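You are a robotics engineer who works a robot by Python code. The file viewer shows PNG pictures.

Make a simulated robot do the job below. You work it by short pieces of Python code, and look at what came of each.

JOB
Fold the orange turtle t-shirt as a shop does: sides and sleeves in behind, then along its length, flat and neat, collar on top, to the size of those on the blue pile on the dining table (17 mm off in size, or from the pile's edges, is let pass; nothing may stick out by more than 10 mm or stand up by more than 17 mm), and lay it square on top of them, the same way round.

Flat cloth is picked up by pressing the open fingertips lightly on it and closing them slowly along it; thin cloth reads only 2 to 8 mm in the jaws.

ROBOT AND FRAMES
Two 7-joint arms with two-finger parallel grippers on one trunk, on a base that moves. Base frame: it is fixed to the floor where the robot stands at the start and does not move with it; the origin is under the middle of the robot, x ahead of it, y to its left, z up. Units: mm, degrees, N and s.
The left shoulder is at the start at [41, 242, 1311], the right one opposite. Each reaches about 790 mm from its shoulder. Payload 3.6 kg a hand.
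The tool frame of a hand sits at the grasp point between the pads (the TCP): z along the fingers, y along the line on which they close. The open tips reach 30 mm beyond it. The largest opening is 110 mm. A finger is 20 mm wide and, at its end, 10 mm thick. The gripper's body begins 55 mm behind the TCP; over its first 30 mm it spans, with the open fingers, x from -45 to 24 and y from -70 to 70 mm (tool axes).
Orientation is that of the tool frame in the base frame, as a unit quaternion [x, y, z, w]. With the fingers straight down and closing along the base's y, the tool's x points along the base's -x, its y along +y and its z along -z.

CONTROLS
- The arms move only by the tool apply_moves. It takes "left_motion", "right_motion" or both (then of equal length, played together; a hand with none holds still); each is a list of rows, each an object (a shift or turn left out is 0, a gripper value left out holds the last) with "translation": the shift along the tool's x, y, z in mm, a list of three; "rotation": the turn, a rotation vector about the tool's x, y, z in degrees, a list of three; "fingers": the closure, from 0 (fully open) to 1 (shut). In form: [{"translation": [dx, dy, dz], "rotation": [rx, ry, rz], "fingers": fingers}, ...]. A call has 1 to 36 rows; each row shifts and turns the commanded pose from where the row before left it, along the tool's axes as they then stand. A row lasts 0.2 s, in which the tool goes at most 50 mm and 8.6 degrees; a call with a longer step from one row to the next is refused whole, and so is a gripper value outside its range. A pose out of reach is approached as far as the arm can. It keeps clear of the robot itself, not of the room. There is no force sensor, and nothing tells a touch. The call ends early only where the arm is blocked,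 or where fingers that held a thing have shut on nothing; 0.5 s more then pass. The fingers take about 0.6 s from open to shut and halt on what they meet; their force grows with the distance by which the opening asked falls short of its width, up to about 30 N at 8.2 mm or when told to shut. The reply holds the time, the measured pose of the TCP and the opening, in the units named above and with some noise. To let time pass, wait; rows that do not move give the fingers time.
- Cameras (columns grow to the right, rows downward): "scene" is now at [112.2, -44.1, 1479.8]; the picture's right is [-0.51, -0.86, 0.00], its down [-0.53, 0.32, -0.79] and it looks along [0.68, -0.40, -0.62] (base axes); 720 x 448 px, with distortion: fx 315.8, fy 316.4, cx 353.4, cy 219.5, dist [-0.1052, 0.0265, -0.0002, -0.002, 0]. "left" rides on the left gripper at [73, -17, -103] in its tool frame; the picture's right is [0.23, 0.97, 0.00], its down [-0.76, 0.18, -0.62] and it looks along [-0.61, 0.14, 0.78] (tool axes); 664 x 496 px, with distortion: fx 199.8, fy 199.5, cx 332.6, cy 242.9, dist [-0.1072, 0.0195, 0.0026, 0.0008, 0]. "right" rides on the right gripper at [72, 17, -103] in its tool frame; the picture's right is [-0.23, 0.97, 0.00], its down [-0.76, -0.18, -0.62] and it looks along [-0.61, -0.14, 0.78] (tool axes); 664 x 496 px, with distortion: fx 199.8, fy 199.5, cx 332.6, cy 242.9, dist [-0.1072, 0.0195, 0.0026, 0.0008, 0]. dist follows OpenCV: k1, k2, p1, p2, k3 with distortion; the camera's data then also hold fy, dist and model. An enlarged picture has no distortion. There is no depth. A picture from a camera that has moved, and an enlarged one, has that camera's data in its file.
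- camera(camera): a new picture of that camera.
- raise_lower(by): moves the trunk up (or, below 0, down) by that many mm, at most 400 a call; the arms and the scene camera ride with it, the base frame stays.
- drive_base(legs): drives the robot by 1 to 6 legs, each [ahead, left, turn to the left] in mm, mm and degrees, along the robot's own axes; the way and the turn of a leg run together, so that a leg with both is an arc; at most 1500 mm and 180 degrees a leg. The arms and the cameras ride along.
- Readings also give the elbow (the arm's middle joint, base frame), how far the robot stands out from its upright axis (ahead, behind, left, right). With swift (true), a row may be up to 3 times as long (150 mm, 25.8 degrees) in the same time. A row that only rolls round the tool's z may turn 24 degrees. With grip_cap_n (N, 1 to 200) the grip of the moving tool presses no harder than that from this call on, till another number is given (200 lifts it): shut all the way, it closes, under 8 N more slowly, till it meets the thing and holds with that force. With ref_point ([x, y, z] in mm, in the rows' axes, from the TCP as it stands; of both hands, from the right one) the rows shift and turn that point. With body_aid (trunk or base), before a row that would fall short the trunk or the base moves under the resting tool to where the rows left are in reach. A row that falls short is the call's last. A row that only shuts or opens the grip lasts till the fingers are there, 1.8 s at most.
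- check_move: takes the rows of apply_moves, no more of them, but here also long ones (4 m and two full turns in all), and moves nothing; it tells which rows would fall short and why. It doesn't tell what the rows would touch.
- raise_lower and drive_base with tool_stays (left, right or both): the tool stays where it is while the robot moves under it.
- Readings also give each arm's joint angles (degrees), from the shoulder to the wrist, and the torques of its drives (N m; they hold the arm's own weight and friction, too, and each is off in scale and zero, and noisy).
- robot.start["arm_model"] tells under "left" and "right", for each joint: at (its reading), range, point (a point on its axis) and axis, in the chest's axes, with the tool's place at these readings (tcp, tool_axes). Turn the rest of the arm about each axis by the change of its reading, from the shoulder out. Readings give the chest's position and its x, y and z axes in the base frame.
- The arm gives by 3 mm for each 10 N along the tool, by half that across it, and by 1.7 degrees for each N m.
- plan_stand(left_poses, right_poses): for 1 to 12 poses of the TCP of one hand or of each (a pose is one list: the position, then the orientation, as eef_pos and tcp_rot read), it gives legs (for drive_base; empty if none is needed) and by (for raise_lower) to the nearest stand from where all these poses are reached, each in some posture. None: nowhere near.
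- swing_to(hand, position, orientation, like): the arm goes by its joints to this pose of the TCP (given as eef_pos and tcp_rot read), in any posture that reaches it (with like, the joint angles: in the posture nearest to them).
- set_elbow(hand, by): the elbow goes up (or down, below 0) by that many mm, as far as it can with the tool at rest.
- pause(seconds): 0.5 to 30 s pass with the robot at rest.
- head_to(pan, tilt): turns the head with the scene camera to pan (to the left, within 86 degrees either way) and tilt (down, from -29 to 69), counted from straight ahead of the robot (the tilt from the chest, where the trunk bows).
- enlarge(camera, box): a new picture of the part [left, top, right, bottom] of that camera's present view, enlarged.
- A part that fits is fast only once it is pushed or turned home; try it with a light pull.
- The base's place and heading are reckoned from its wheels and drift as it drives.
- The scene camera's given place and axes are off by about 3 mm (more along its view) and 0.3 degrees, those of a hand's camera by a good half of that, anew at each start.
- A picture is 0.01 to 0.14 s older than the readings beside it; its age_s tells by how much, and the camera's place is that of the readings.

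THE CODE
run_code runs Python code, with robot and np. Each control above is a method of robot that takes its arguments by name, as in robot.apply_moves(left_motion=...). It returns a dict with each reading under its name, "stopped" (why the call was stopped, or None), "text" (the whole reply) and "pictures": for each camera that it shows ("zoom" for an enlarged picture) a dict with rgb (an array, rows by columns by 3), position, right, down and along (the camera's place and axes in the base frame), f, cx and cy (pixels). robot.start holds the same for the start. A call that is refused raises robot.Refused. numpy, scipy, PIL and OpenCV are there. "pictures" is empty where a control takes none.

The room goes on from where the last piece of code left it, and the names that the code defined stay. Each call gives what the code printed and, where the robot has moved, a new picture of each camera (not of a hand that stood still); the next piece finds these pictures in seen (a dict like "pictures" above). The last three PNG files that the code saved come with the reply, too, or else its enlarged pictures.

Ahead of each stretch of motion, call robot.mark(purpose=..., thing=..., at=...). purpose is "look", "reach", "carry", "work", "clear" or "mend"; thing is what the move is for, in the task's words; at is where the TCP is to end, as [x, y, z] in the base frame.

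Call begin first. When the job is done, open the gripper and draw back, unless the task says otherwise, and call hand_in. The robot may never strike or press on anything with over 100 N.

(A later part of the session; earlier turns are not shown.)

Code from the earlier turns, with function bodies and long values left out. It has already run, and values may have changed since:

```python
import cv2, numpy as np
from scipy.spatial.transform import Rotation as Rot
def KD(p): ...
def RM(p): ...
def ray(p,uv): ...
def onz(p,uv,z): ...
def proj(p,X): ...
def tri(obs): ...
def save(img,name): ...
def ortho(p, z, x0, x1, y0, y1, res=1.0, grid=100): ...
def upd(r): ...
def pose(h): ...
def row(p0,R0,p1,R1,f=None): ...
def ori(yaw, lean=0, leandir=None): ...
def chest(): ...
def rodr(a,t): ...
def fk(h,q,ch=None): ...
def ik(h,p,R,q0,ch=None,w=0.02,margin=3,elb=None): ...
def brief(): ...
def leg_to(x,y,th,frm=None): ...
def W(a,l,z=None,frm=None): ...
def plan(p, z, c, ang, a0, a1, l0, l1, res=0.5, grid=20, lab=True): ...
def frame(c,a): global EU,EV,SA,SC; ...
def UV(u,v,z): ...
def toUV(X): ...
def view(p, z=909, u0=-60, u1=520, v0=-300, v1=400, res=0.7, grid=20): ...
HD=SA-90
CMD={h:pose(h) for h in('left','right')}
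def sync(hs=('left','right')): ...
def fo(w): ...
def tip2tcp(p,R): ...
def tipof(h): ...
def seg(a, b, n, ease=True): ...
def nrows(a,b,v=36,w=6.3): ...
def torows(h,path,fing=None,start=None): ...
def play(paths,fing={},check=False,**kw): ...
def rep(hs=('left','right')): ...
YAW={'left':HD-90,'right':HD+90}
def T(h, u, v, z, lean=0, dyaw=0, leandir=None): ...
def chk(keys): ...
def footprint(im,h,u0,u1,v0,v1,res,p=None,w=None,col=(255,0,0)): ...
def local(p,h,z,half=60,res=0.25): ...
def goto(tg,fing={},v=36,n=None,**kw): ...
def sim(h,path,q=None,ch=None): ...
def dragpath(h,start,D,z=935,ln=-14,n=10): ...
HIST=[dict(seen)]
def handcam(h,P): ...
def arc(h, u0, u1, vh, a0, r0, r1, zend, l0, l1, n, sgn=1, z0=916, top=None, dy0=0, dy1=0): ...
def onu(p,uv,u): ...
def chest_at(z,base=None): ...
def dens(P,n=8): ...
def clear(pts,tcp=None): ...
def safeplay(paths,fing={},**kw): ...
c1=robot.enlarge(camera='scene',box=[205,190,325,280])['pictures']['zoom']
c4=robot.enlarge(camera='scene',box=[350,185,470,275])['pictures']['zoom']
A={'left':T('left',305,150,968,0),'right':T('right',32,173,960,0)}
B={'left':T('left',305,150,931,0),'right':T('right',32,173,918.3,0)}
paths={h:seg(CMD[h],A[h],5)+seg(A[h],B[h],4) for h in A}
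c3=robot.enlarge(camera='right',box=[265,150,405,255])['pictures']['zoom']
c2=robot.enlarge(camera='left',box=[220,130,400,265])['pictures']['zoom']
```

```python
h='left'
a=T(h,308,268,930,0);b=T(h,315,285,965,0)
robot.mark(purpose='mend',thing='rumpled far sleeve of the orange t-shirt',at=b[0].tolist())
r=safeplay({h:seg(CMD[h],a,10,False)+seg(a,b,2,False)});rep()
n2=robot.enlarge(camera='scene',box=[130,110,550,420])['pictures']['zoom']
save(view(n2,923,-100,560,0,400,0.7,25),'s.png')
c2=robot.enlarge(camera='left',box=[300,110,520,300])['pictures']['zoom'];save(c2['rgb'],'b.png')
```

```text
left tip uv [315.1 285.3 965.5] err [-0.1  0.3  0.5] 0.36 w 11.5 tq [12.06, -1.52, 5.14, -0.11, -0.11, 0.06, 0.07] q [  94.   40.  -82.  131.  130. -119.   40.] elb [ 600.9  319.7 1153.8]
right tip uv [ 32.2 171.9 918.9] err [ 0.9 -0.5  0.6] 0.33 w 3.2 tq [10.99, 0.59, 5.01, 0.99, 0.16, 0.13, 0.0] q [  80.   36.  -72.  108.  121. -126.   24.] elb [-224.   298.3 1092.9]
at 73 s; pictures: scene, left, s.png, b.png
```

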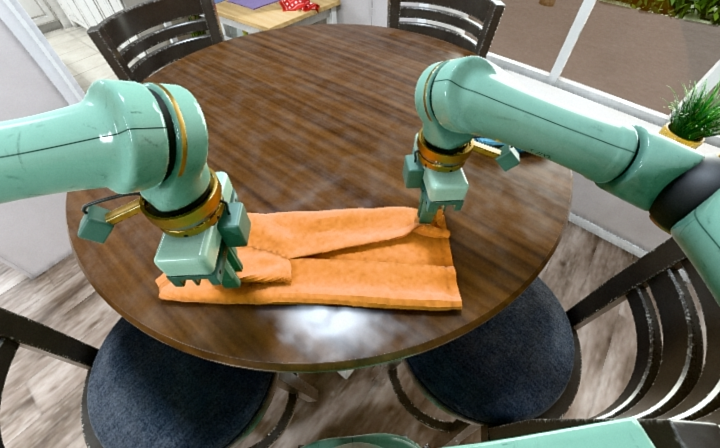

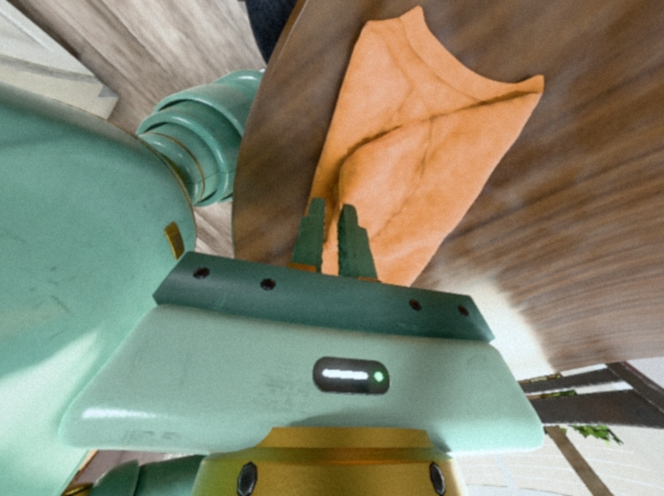

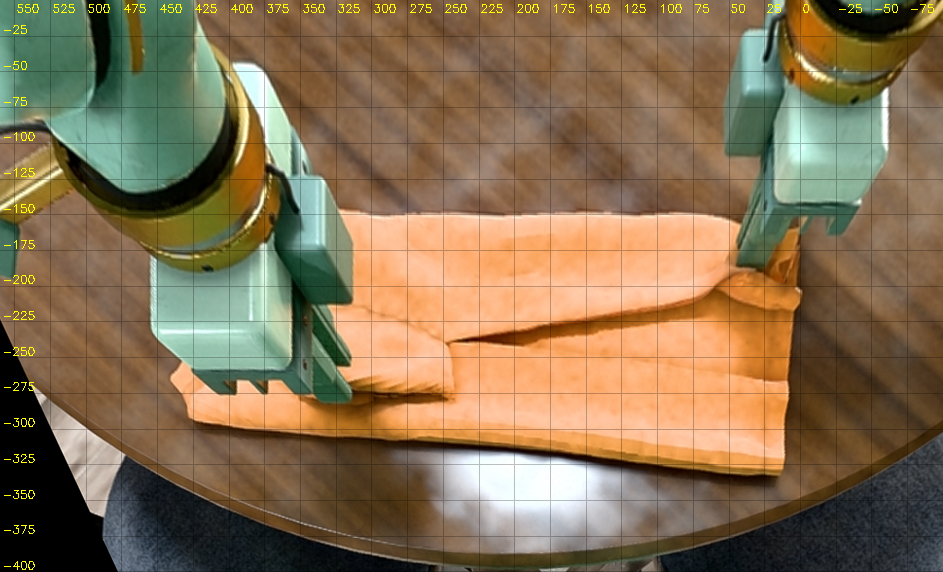

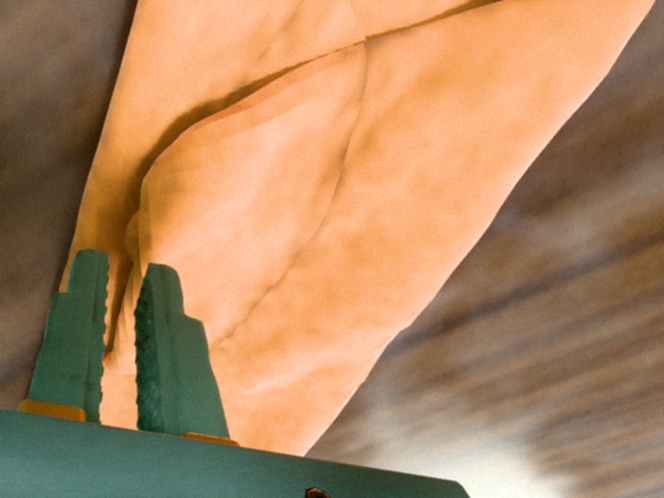

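```python
HIST.append(dict(seen))
c2=robot.enlarge(camera='left',box=[280,0,580,300])['pictures']['zoom']
save(view(c2,923,200,480,100,330,0.35,20),'a.png')
c1=robot.enlarge(camera='scene',box=[205,195,335,315])['pictures']['zoom'];save(c1['rgb'],'b.png')
```

```text
at 73 s; pictures: a.png, b.png
```

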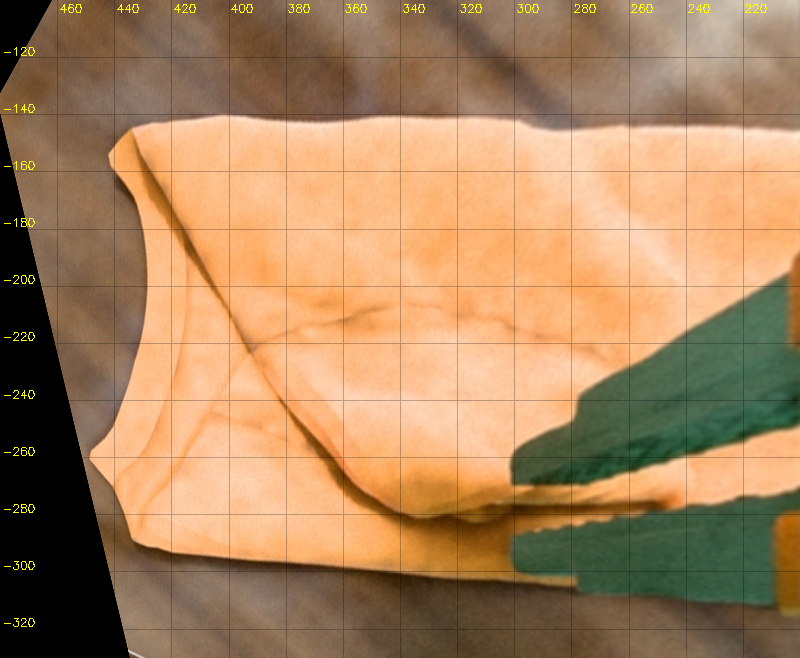

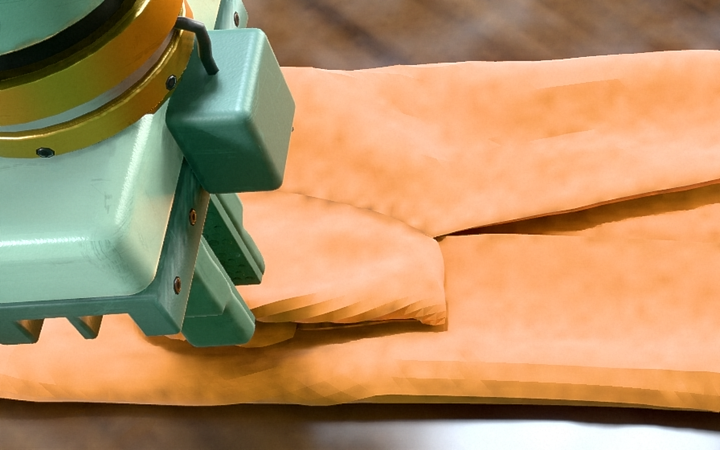

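```python
GS={'left':(385,227.5),'right':(215,227.5)};ZS={'left':919.3,'right':918.8}
up={'left':T('left',345,262,966,0),'right':T('right',50,180,955,0)}
A={h:T(h,*GS[h],950,0) for h in GS};B={h:T(h,*GS[h],ZS[h],0) for h in GS}
paths={h:seg(CMD[h],up[h],2,False)+seg(up[h],A[h],5)+seg(A[h],B[h],4) for h in GS}
robot.mark(purpose='mend',thing='far fold of the orange t-shirt, rolled too deep',at=B['left'][0].tolist())
r=safeplay(paths,{'left':[fo(w) for w in (20,30,40,55)+(55,)*7],'right':[fo(w) for w in (3,3,25,55)+(55,)*7]});rep()
```

```text
left tip uv [385.6 227.1 920.4] err [0.8 0.  1.1] 0.37 w 54.5 tq [11.05, 0.8, 5.23, 1.3, -0.1, 0.12, 0.13] q [  82.   50.  -76.  121.  121. -119.   18.] elb [ 640.1  361.2 1114. ]
right tip uv [214.8 227.  918.9] err [ 0.3 -0.5  0.1] 0.33 w 55.4 tq [11.31, -0.85, 5.11, 1.25, 0.3, 0.38, -0.02] q [  86.    7.  -82.   98.  120. -122.   42.] elb [ -70.3  252.3 1104.1]
at 75 s; pictures: scene, right, left
```

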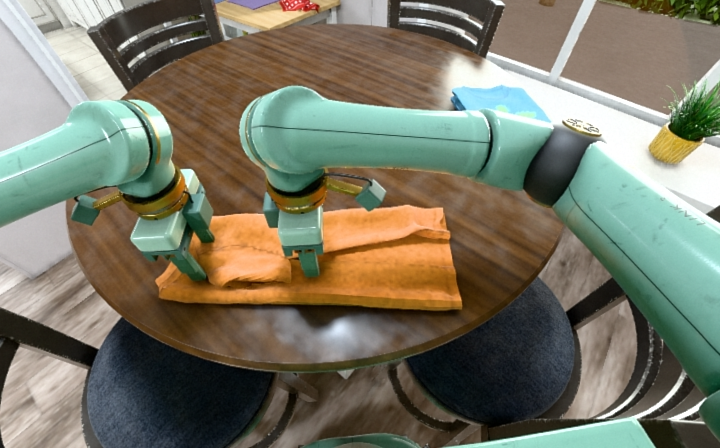

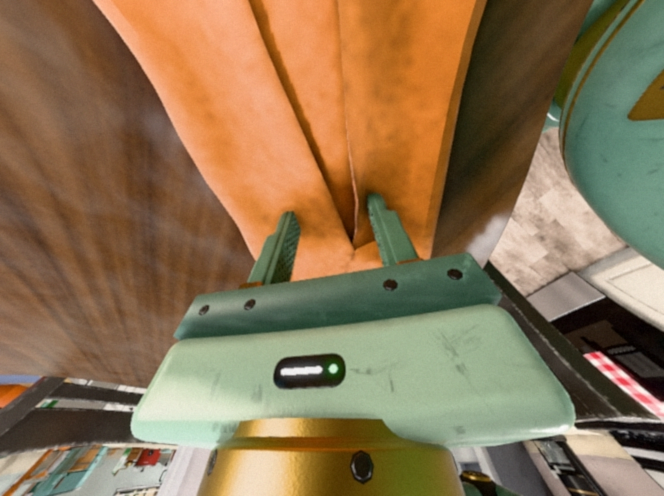

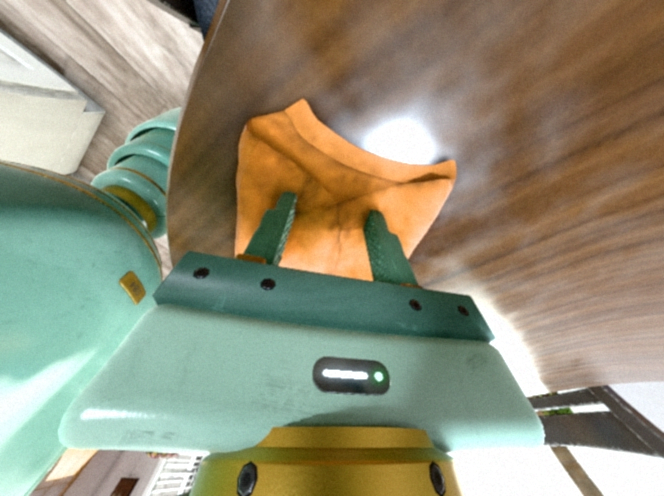

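```python
def spread(w0,w1,n):
    ws={h:np.linspace(w0[h],w1[h],n+1)[1:] for h in w0}
    paths={h:[T(h,GS[h][0],255-w/2,ZS[h]) for w in ws[h]] for h in ws}
    return safeplay(paths,{h:[fo(w) for w in ws[h]] for h in ws})
ZS={'left':919.8,'right':918.6}
robot.mark(purpose='mend',thing='far fold of the orange t-shirt, rolled too deep',at=T('left',385,204,920)[0].tolist())
r=spread({'left':55,'right':55},{'left':83,'right':71},4);rep()
n2=robot.enlarge(camera='scene',box=[130,110,550,420])['pictures']['zoom']
save(view(n2,923,-100,560,0,400,0.7,25),'s.png')
l=robot.camera(camera='left')['pictures']['left'];rr=robot.camera(camera='right')['pictures']['right']
save(np.hstack([view(l,923,280,480,100,330,0.5,20),view(rr,923,60,300,100,330,0.5,20)]),'a.png')
```

```text
left tip uv [385.3 213.4 920.3] err [0.4 0.1 0.5] 0.28 w 83.2 tq [12.97, -0.29, 5.48, 0.48, -0.35, 0.06, 0.15] q [  82.   49.  -76.  118.  121. -119.   16.] elb [ 635.1  356.2 1113.1]
right tip uv [215.3 219.9 919. ] err [0.2 0.4 0.4] 0.33 w 70.9 tq [11.57, -0.71, 5.42, 0.37, -0.27, -0.22, -0.04] q [  86.    7.  -81.   96.  120. -122.   41.] elb [ -69.8  253.  1103.9]
at 77 s; pictures: scene, right, left, s.png, a.png
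```

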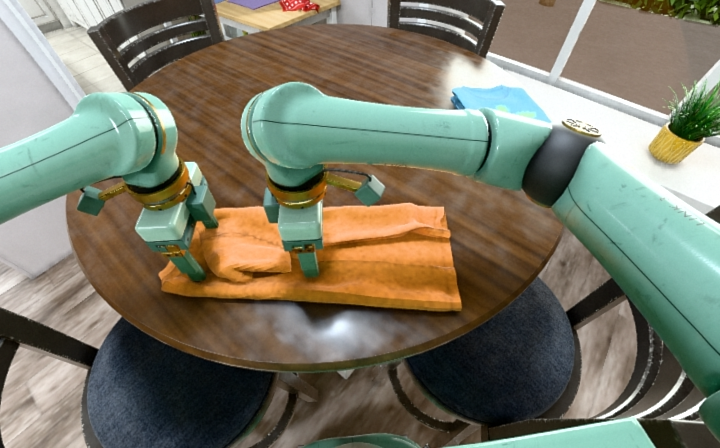

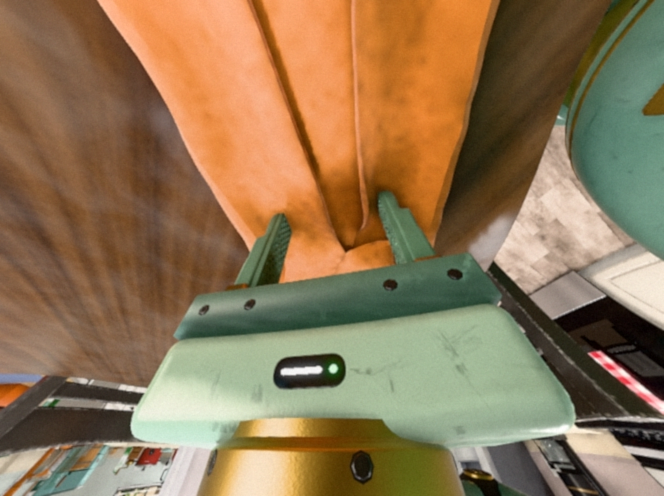

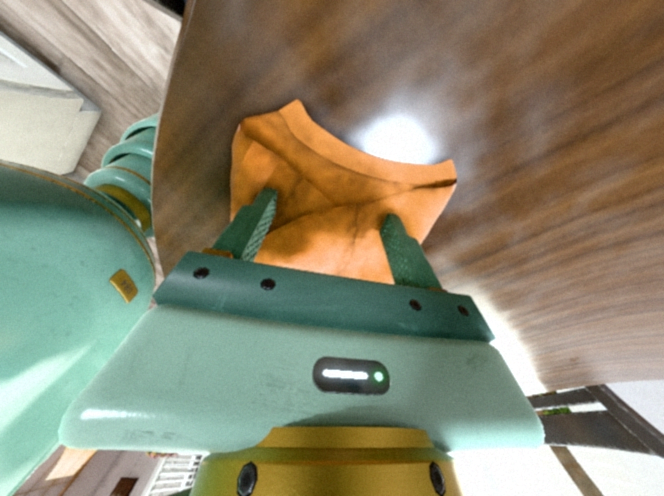

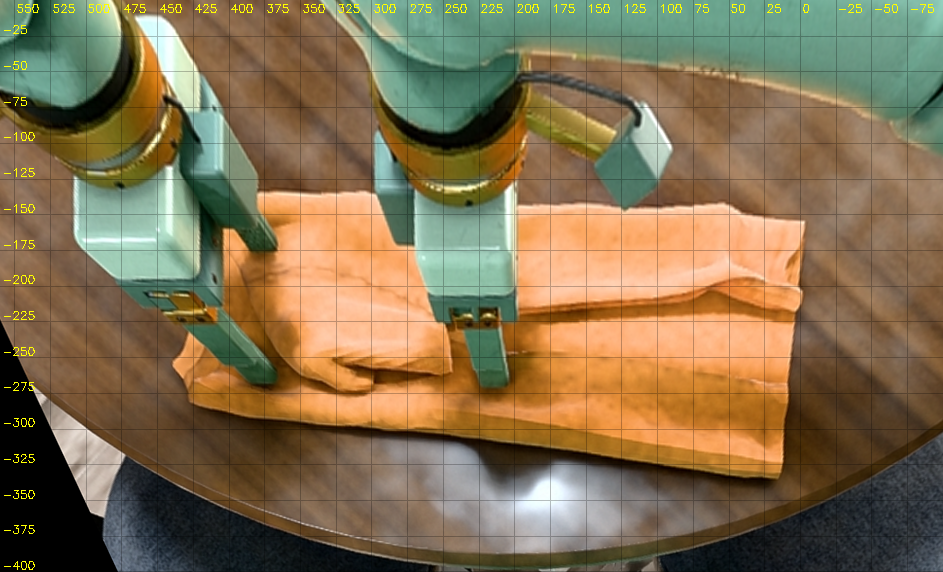

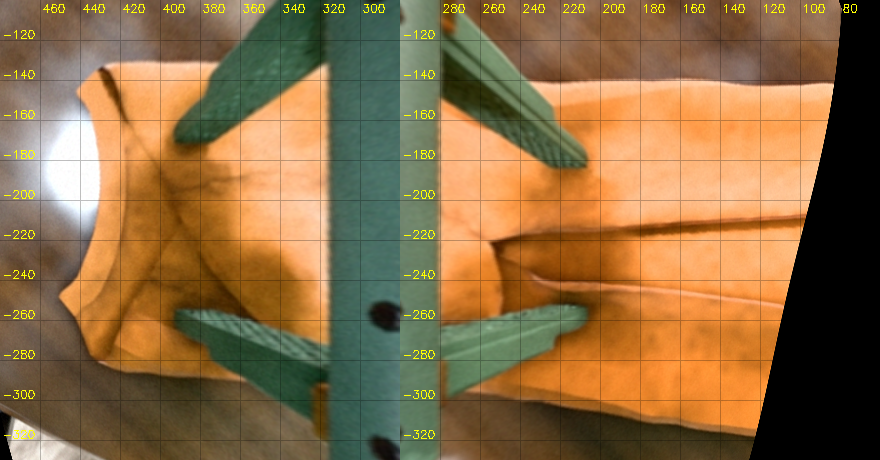

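```python
w0={'left':83,'right':71};w1={'left':109,'right':88};n=5
ws={h:np.linspace(w0[h],w1[h],n)[0:] for h in w0}
paths={h:[T(h,GS[h][0],255-w/2,ZS[h]+0.3,0.9) for w in ws[h]] for h in ws}
r=safeplay(paths,{h:[fo(w) for w in ws[h]] for h in ws});rep()
n2=robot.enlarge(camera='scene',box=[130,110,550,420])['pictures']['zoom']
save(view(n2,923,-100,560,0,400,0.7,25),'s.png')
l=robot.camera(camera='left')['pictures']['left'];rr=robot.camera(camera='right')['pictures']['right']
save(np.hstack([view(l,923,280,480,100,330,0.5,20),view(rr,923,60,300,100,330,0.5,20)]),'a.png')
```

```text
left tip uv [385.1 201.3 920.5] err [-0.6  0.6  0.4] 0.36 w 108.9 tq [13.45, -0.26, 5.23, 0.74, -0.41, 0.04, 0.13] q [  82.   48.  -76.  116.  120. -119.   15.] elb [ 631.4  351.7 1112. ]
right tip uv [215.4 211.6 919.3] err [0.1 0.6 0.4] 0.43 w 88.0 tq [12.12, -0.79, 5.59, 0.86, -0.36, -0.25, -0.04] q [  86.    7.  -81.   95.  119. -122.   40.] elb [ -69.   252.7 1103.8]
at 78 s; pictures: scene, right, left, s.png, a.png
```

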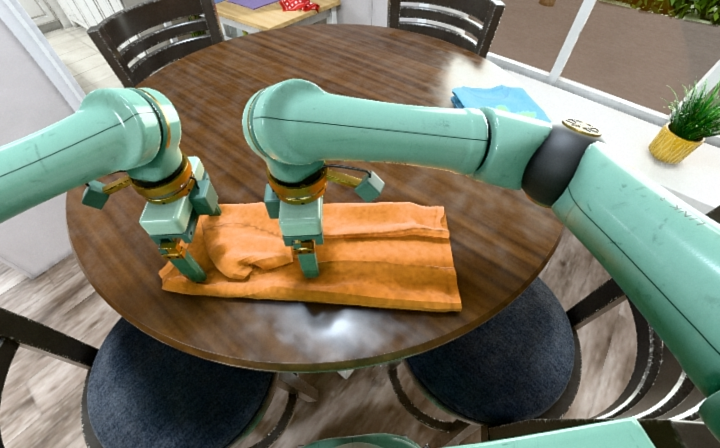

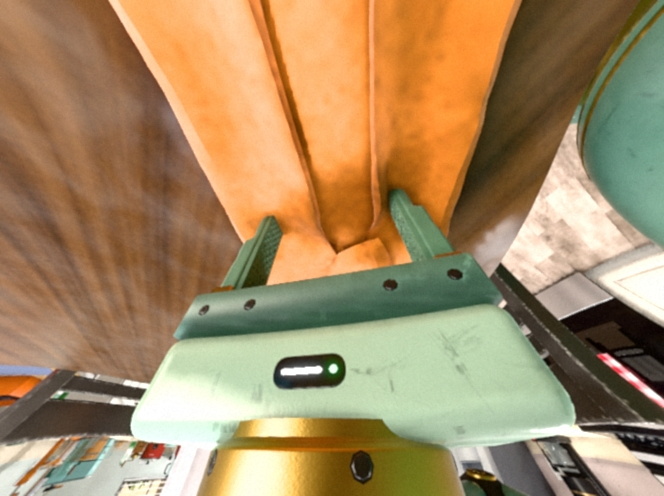

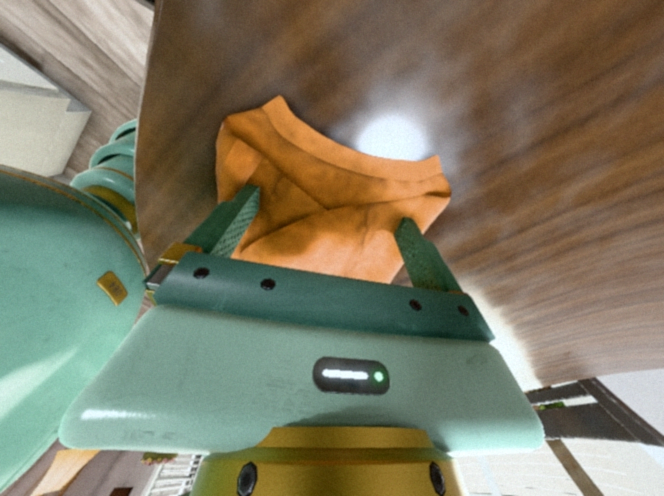

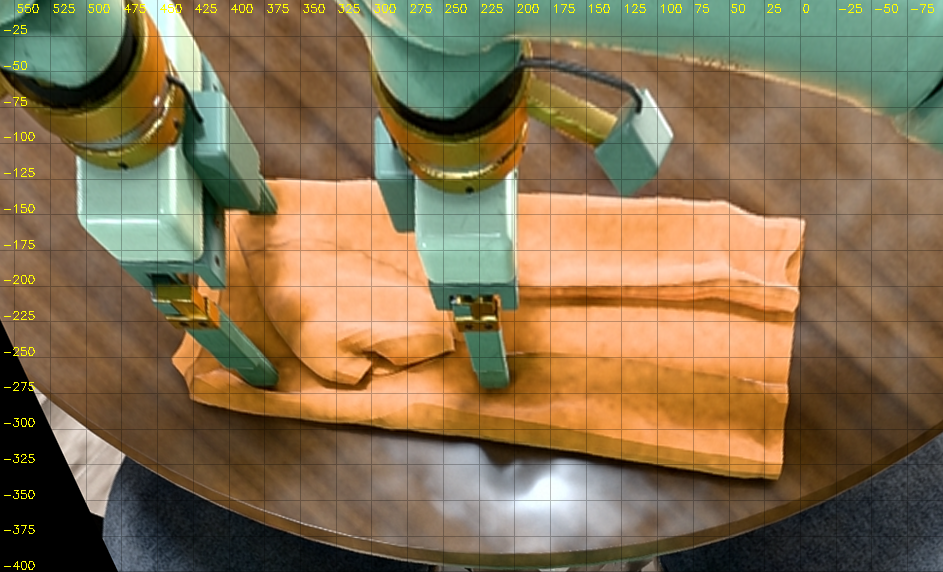

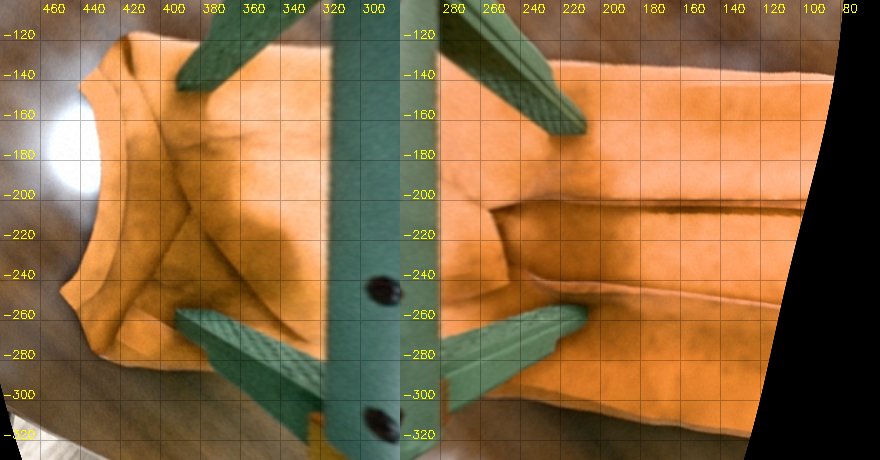

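```python
up={h:T(h,*toUV(tipof(h))[0][:2],950,0) for h in GS}
A={'left':T('left',395,205,985,0),'right':T('right',90,235,985,0)}
paths={h:seg(CMD[h],up[h],2,False)+seg(up[h],A[h],4) for h in GS}
robot.mark(purpose='clear',thing='folded sides of the orange t-shirt',at=A['left'][0].tolist())
r=safeplay(paths,{'left':[fo(109)]*2+[fo(90)]*4,'right':[fo(88)]*6});rep()
HIST.append(dict(seen))
n2=robot.enlarge(camera='scene',box=[130,110,550,420])['pictures']['zoom']
save(view(n2,923,-100,560,0,400,0.7,25),'s.png')
c1=robot.enlarge(camera='scene',box=[150,185,330,315])['pictures']['zoom'];save(c1['rgb'],'b.png')
l=robot.camera(camera='left')['pictures']['left'];rr=robot.camera(camera='right')['pictures']['right']
save(np.hstack([view(l,923,220,480,100,350,0.5,20),view(rr,923,-20,240,100,350,0.5,20)]),'a.png')
```

```text
left tip uv [395.5 204.8 984.6] err [ 0.5  0.  -0.4] 0.28 w 89.8 tq [13.49, -1.58, 5.87, -0.4, -0.09, 0.06, 0.16] q [  93.   50.  -76.  116.  134. -124.   19.] elb [ 639.2  352.  1155.9]
right tip uv [ 90.2 233.8 984.8] err [ 0.9 -0.8 -0.2] 0.14 w 88.0 tq [12.25, -0.08, 5.79, -0.22, 0.07, -0.19, 0.0] q [  94.   30.  -78.  117.  135. -125.   42.] elb [-191.6  271.5 1152. ]
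at 80 s; pictures: scene, right, left, s.png, b.png, a.png
```

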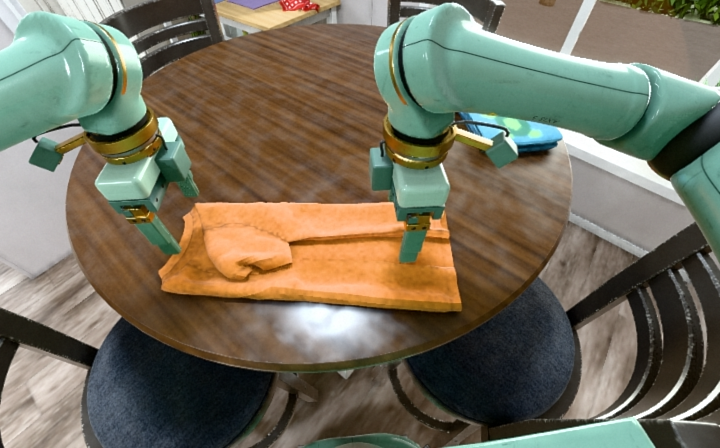

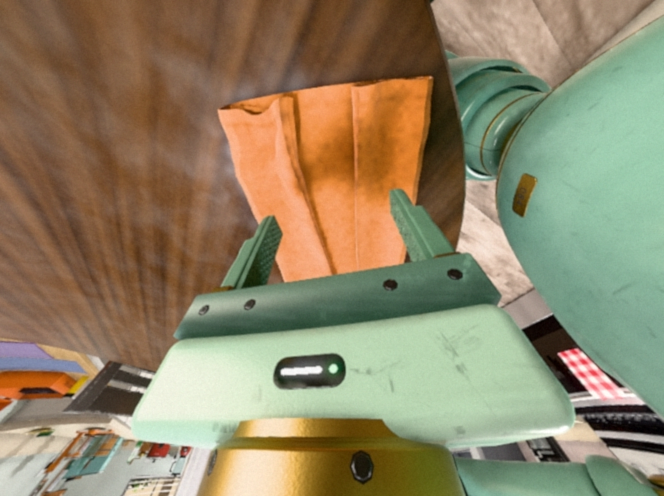

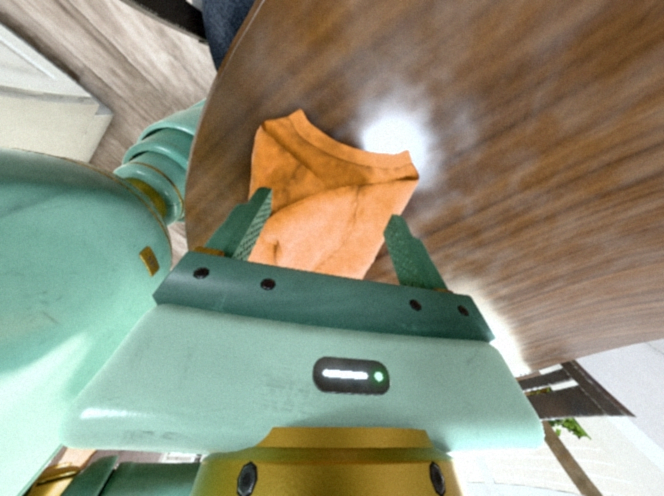

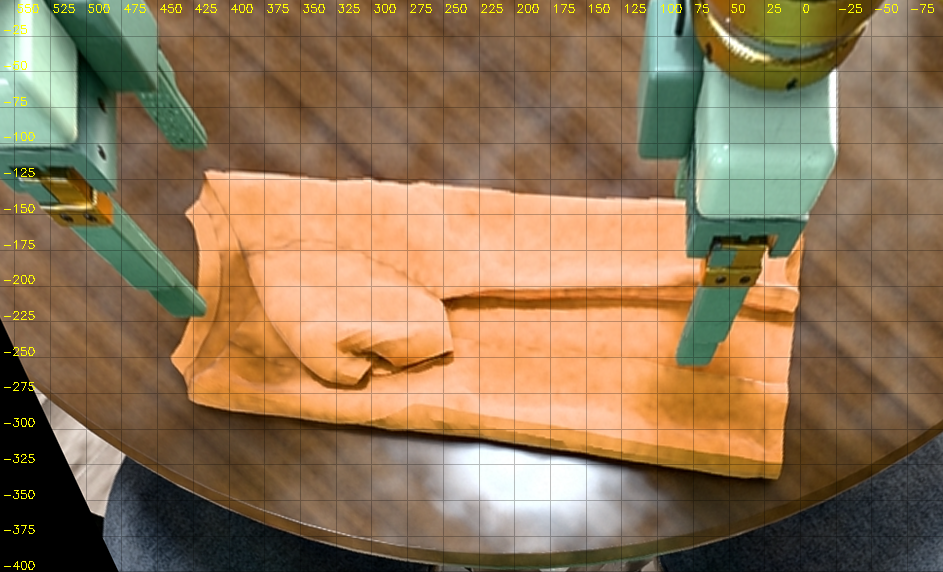

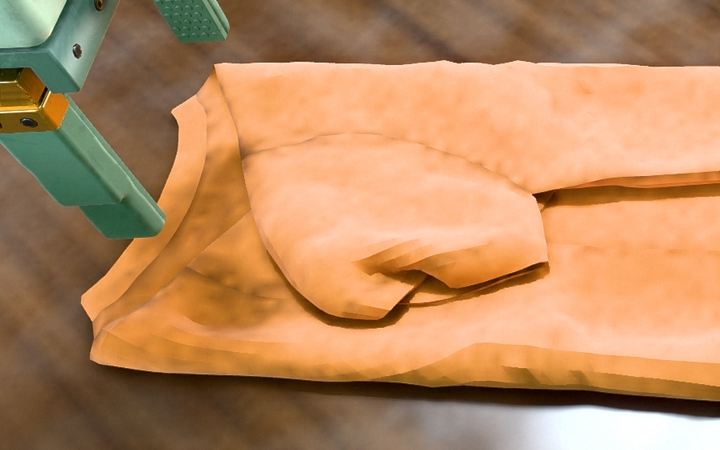

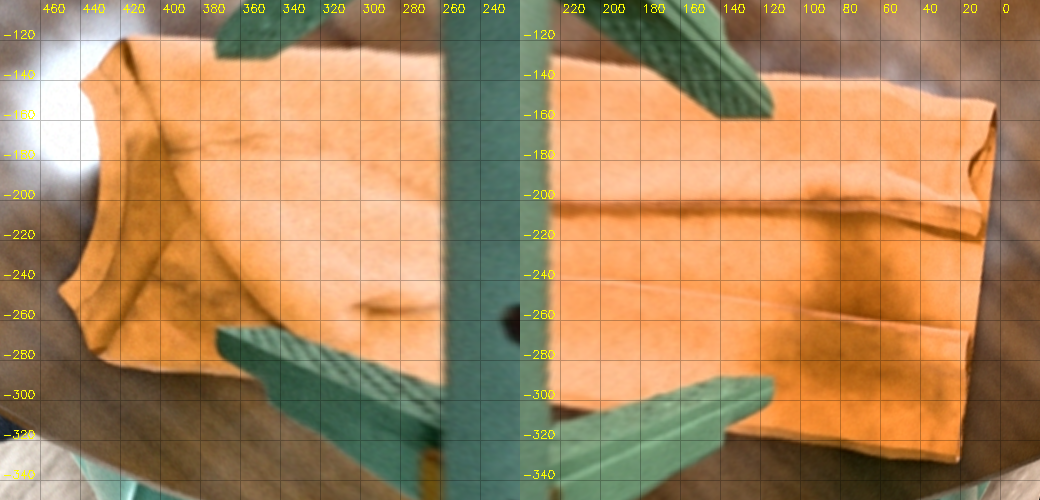

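```python
C0=np.array([225.,221.]);A0=-6.0;C1=np.array([176.,206.]);A1=91.6
SP={'left':112,'right':-123};ZP={'left':921.5,'right':918.3}
def presspose(h,c,a,z):
    t=np.radians(a);p=c+SP[h]*np.array([np.cos(t),np.sin(t)]);return T(h,p[0],p[1],z,0,a)
def turnpath(h,t0,t1,n):
    out=[]
    for i in range(1,n+1):
        x=i/n;x=0.5*x+0.5*(0.5-0.5*np.cos(np.pi*x));t=t0+(t1-t0)*x
        out.append(presspose(h,C0+(C1-C0)*t+np.array([0,-18*np.sin(np.pi*t)]),A0+(A1-A0)*t,ZP[h]))
    return out
A={h:presspose(h,C0,A0,955) for h in SP};B={h:presspose(h,C0,A0,ZP[h]) for h in SP}
paths={h:seg(CMD[h],A[h],3)+seg(A[h],B[h],4) for h in SP}
print(play({h:paths[h]+turnpath(h,0,1,20) for h in SP},check=True))
for h in SP:
    o=sim(h,paths[h]+turnpath(h,0,1,20));print(h,min(clear(x[2]) for x in o),o[-1][0].round(),max(x[1] for x in o))
robot.mark(purpose='reach',thing='orange t-shirt, to turn it on the table',at=B['left'][0].tolist())
r=safeplay(paths,{'left':fo(72),'right':fo(92)});rep()
```

```text
every row is in reach
left 155.05504295552944 [101.  11. -98. 120. 119. -99. 140.] 0.012313358149273751
right 132.06935499229024 [  76.   -1.  -56.   65.  106. -138.  -75.] 0.012472285949666028
left tip uv [336.8 208.9 922.1] err [ 0.5 -0.1  0.6] 0.31 w 71.8 tq [12.9, -0.16, 5.04, 0.97, -0.07, 0.09, 0.13] q [  83.   40.  -77.  115.  121. -121.   17.] elb [ 599.5  325.7 1109.9]
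right tip uv [102.4 233.2 919.1] err [ 0.3 -0.7  0.8] 0.35 w 92.2 tq [10.78, 0.33, 4.64, 1.0, 0.18, 0.39, 0.04] q [  84.   28.  -80.  116.  121. -122.   46.] elb [-180.6  275.6 1102.9]
at 82 s; pictures: scene, right, left
```

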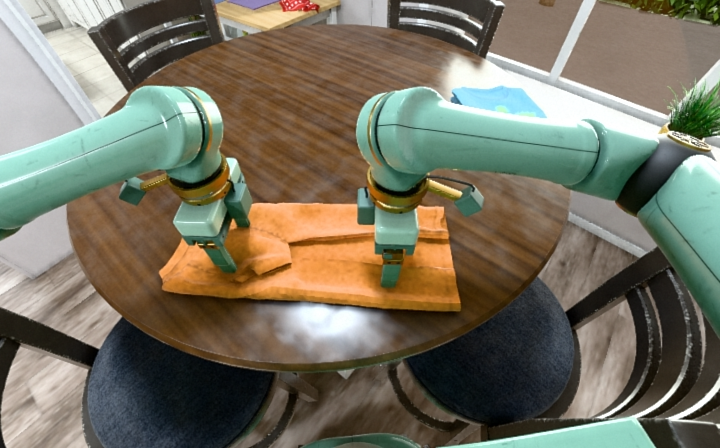

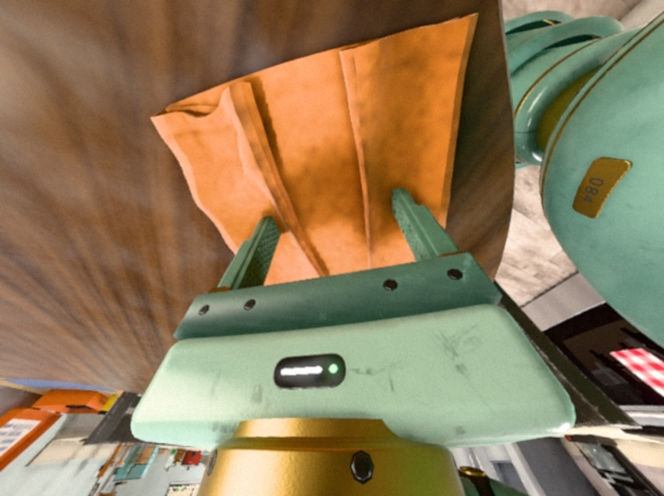

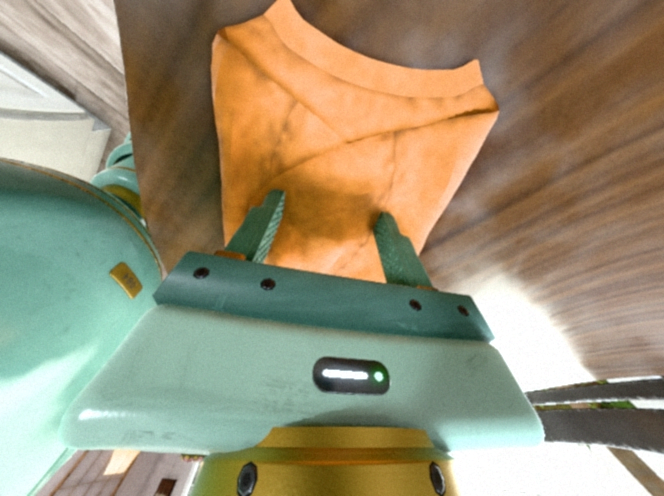

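```python
HIST.append(dict(seen))
ZP={'left':921.0,'right':917.8}
paths={h:turnpath(h,0,0.25,6) for h in SP}
robot.mark(purpose='work',thing='turn the orange t-shirt on the table',at=turnpath('left',0,1,1)[-1][0].tolist())
r=safeplay(paths);rep()
```

```text
left tip uv [319.5 239.3 921.7] err [ 0.6 -0.2  0.7] 0.26 w 71.8 tq [12.16, -0.71, 4.44, 1.52, 0.13, 0.42, 0.15] q [  87.   39.  -82.  121.  121. -117.   47.] elb [ 595.9  319.7 1122.1]
right tip uv [ 96.1 166.  919.1] err [-0.   0.2  1.3] 0.29 w 92.0 tq [11.34, 0.18, 5.25, 0.82, -0.34, -0.23, -0.03] q [  81.   25.  -73.  101.  121. -128.   11.] elb [-166.8  273.6 1086.9]
at 83 s; pictures: scene, right, left
```

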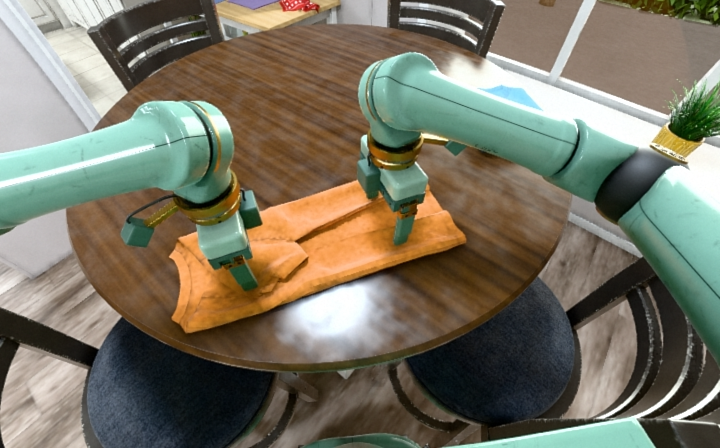

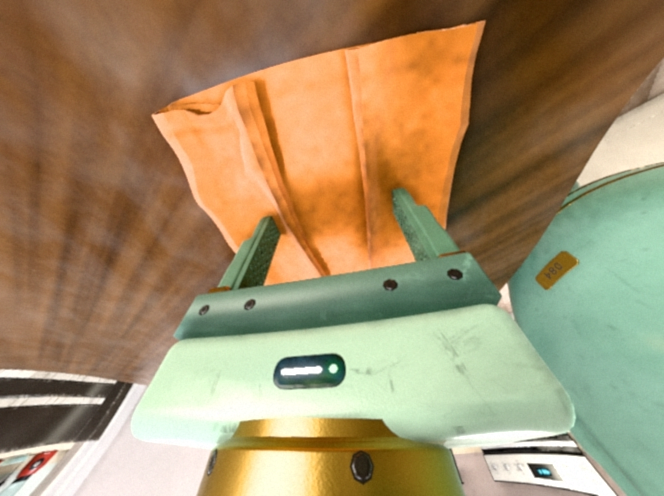

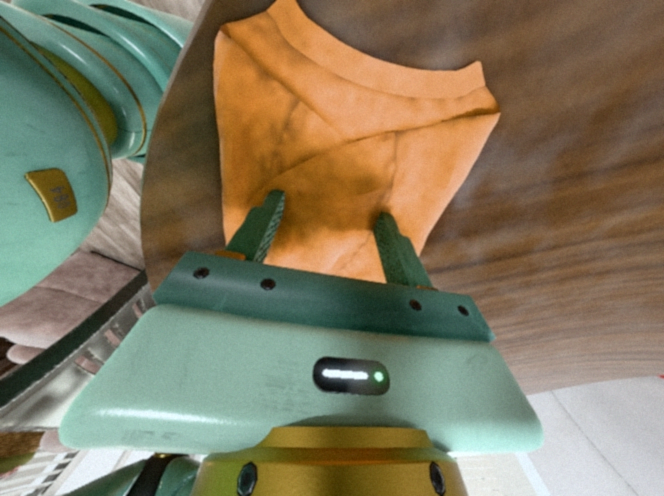

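```python
paths={h:turnpath(h,0.25,1,17) for h in SP}
r=safeplay(paths);rep()
HIST.append(dict(seen))
```

```text
left tip uv [172.3 317.5 921.5] err [-0.3 -0.7  0.5] 0.26 w 71.8 tq [12.32, -1.85, 4.9, 0.19, -0.16, 0.48, 0.14] q [ 101.   11.  -98.  120.  119. -100.  140.] elb [ 452.8  259.2 1178.9]
right tip uv [179.4  82.5 918. ] err [ 0.4 -0.2  0.2] 0.47 w 92.0 tq [13.12, -2.14, 3.53, 2.42, 0.05, 0.44, -0.06] q [  76.   -1.  -55.   65.  106. -139.  -75.] elb [ -31.3  266.3 1065.1]
at 88 s; pictures: scene, right, left
```

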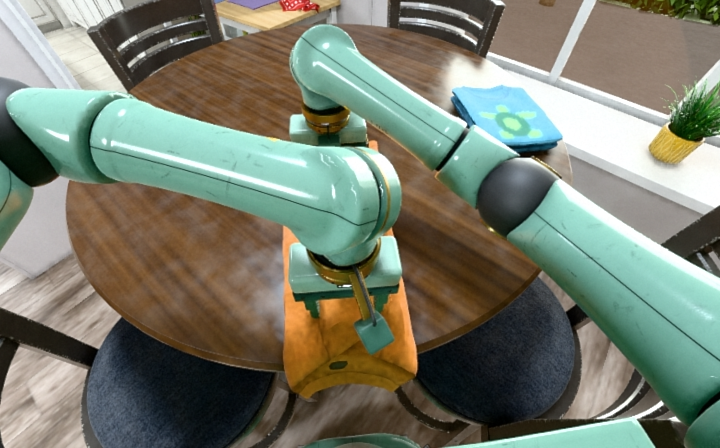

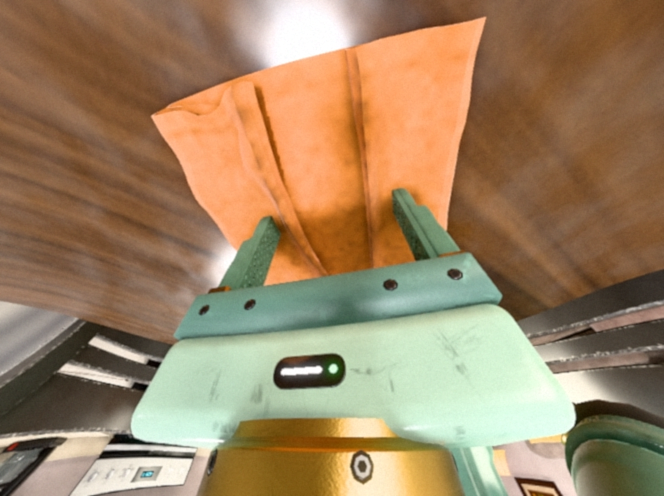

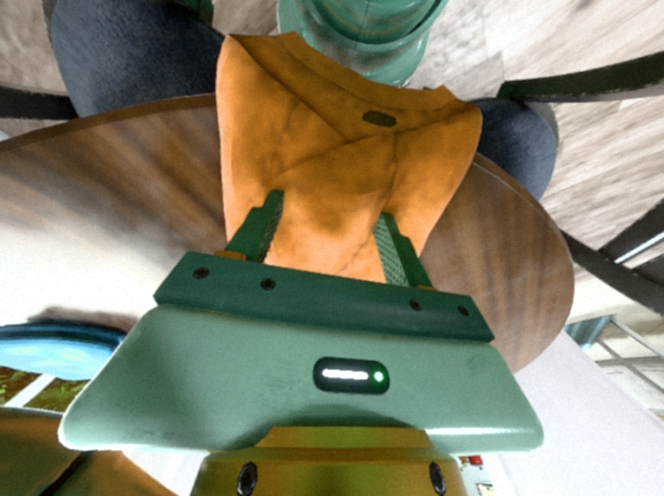

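```python
rr=seen['right']
print(toUV(onz(rr,[(151,116),(486,17),(235,83),(350,48)],920)))
save(view(rr,920,70,290,-40,120,0.3,10),'a.png')
def T2(h,u,v,z,lean=0,side=0,a=1.6):
    # closing along the strip; lean>0 tips away from the robot; side>0 tips toward the other hand
    sg=-1 if h=='left' else 1
    R=ori(YAW[h]+a,side,HD+a+90*sg)
    d=np.radians(HD+a);R=Rot.from_rotvec(np.array([np.sin(d),-np.cos(d),0])*lean,degrees=True)*R
    return tip2tcp(UV(u,v,z),R),R
for side in(12,16,20):
  for h,u in(('left',236),('right',128)):
    q,e=ik(h,*T2(h,u,12,920,0,side),[90,5,-70,40,105,-115,0],w=0.03);print(side,h,q.round(),round(e,1),toUV(fk(h,q)[2][3]))
```

```text
[[273.5  -8.  920. ]
 [ 86.3 -10.7 920. ]
 [215.5  -8.9 920. ]
 [152.5 -10.1 920. ]]
12 left [  85.    5.  -64.   47.  108. -110.  -17.] 0.0 [[ 424.6  263.9 1110.1]]
12 right [  85.    7.  -64.   49.  109. -111.  -17.] 0.0 [[ -74.3  252.6 1107.2]]
16 left [  84.    7.  -62.   49.  109. -108.  -19.] 0.0 [[ 436.   265.9 1103.1]]
16 right [  83.    9.  -62.   51.  109. -109.  -19.] 0.0 [[ -85.   254.5 1100.5]]
20 left [  82.    9.  -60.   50.  109. -106.  -21.] 0.0 [[ 446.   268.5 1096. ]]
20 right [  82.   11.  -60.   52.  110. -107.  -21.] 0.0 [[ -94.5  256.9 1093.5]]
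at 88 s; pictures: a.png
```

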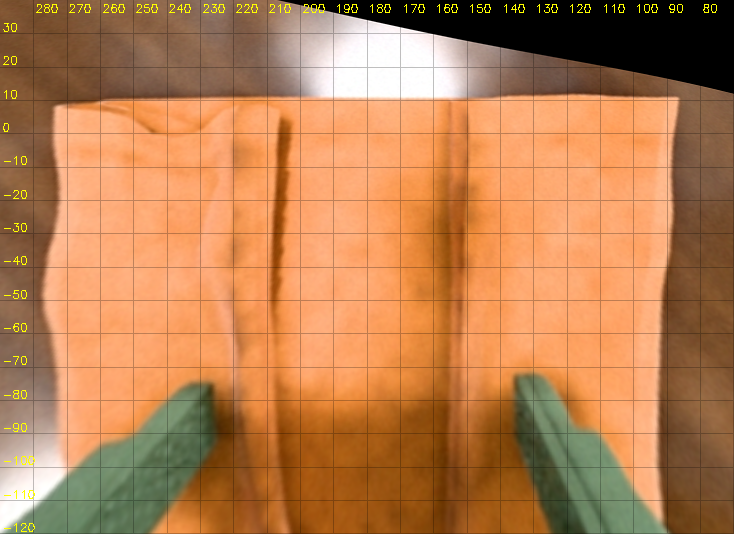

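```python
GH={'left':(242,15),'right':(119,14)}
up={h:(CMD[h][0]+np.array([0,0,35.]),CMD[h][1]) for h in GH}
A={h:T2(h,*GH[h],950,0,9,0.8) for h in GH};B={h:T2(h,*GH[h],937,0,9,0.8) for h in GH}
paths={h:seg(CMD[h],up[h],2,False)+seg(up[h],A[h],15)+seg(A[h],B[h],1) for h in GH}
fing={'left':[fo(72)]*2+[fo(w) for w in np.linspace(72,34,8)]+[fo(34)]*8,'right':[fo(92)]*2+[fo(w) for w in np.linspace(92,34,8)]+[fo(34)]*8}
robot.mark(purpose='reach',thing='hem of the orange t-shirt',at=B['left'][0].tolist())
r=safeplay(paths,fing);rep()
zl=robot.enlarge(camera='left',box=[230,120,450,290])['pictures']['zoom']
zr=robot.enlarge(camera='right',box=[220,120,440,290])['pictures']['zoom']
save(np.hstack([local(zl,'left',922),local(zr,'right',922)]),'a.png')
n2=robot.enlarge(camera='scene',box=[200,110,500,420])['pictures']['zoom']
save(view(n2,922,40,320,-60,460,0.6,20),'s.png')
```

```text
left tip uv [242.6  13.9 935.9] err [ 1.2 -0.4 -1.1] 0.22 w 34.0 tq [19.64, -2.34, 4.07, 2.29, -0.13, 0.35, 0.14] q [  87.    5.  -63.   48.  109. -116.  -14.] elb [ 423.7  262.1 1118. ]
right tip uv [119.2  12.9 936.3] err [ 1.  -0.8 -0.7] 0.41 w 33.7 tq [16.04, -0.26, 4.15, 2.28, 0.09, 0.16, -0.03] q [  84.    6.  -58.   50.  107. -120.  -11.] elb [ -70.3  252.3 1106.9]
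at 92 s; pictures: scene, right, left, a.png, s.png
```

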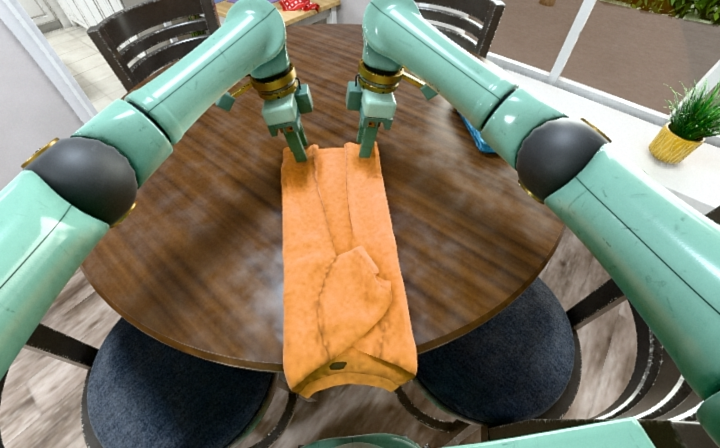

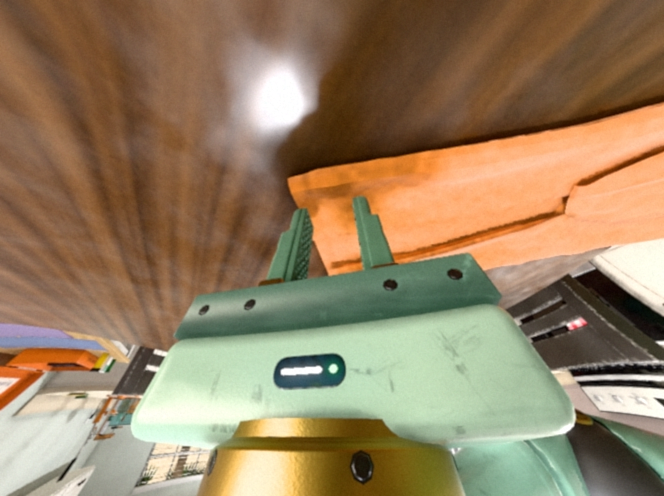

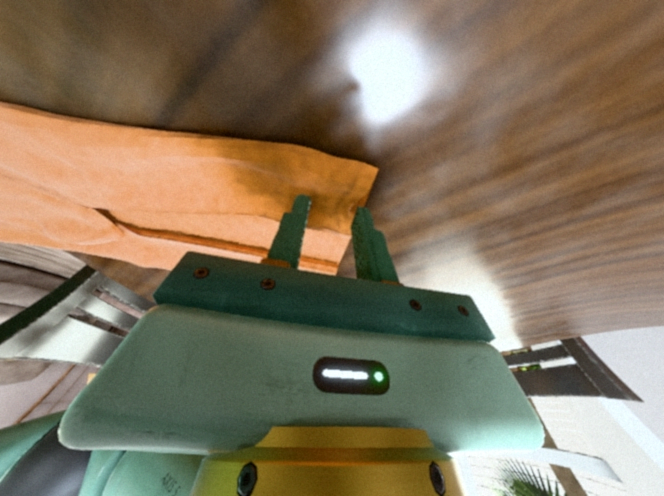

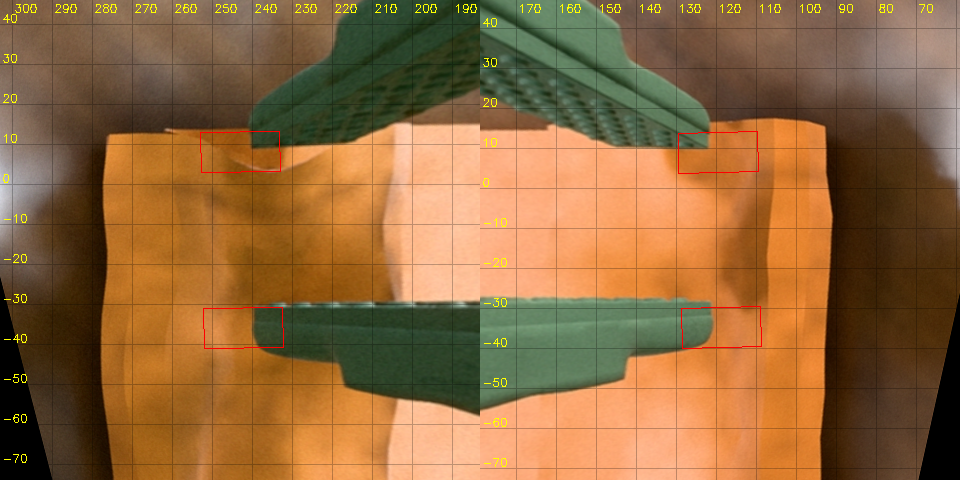

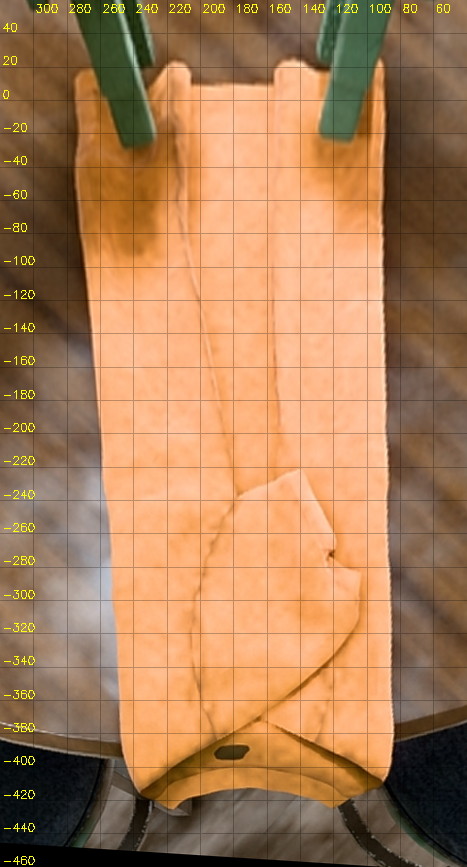

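```python
GH={'left':(243,12),'right':(119,10)};ZH={'left':919.5,'right':918}
paths={h:seg(CMD[h],T2(h,*GH[h],925,0,9,0.8),2)+seg(T2(h,*GH[h],925,0,9,0.8),T2(h,*GH[h],ZH[h],0,9,0.8),2) for h in GH}
r=safeplay(paths);rep()
```

```text
left tip uv [243.7  11.6 920.7] err [0.7 0.2 1.2] 0.34 w 33.8 tq [17.08, -1.84, 2.66, 2.24, -0.17, 0.11, 0.13] q [  85.    4.  -63.   46.  107. -113.  -16.] elb [ 420.5  263.1 1111. ]
right tip uv [120.2   9.4 919.7] err [1.3 0.2 1.7] 0.28 w 33.7 tq [13.72, -0.47, 2.9, 2.26, 0.07, 0.08, -0.03] q [  83.    5.  -58.   48.  104. -117.  -15.] elb [ -64.1  253.9 1100.9]
at 94 s; pictures: scene, right, left
```

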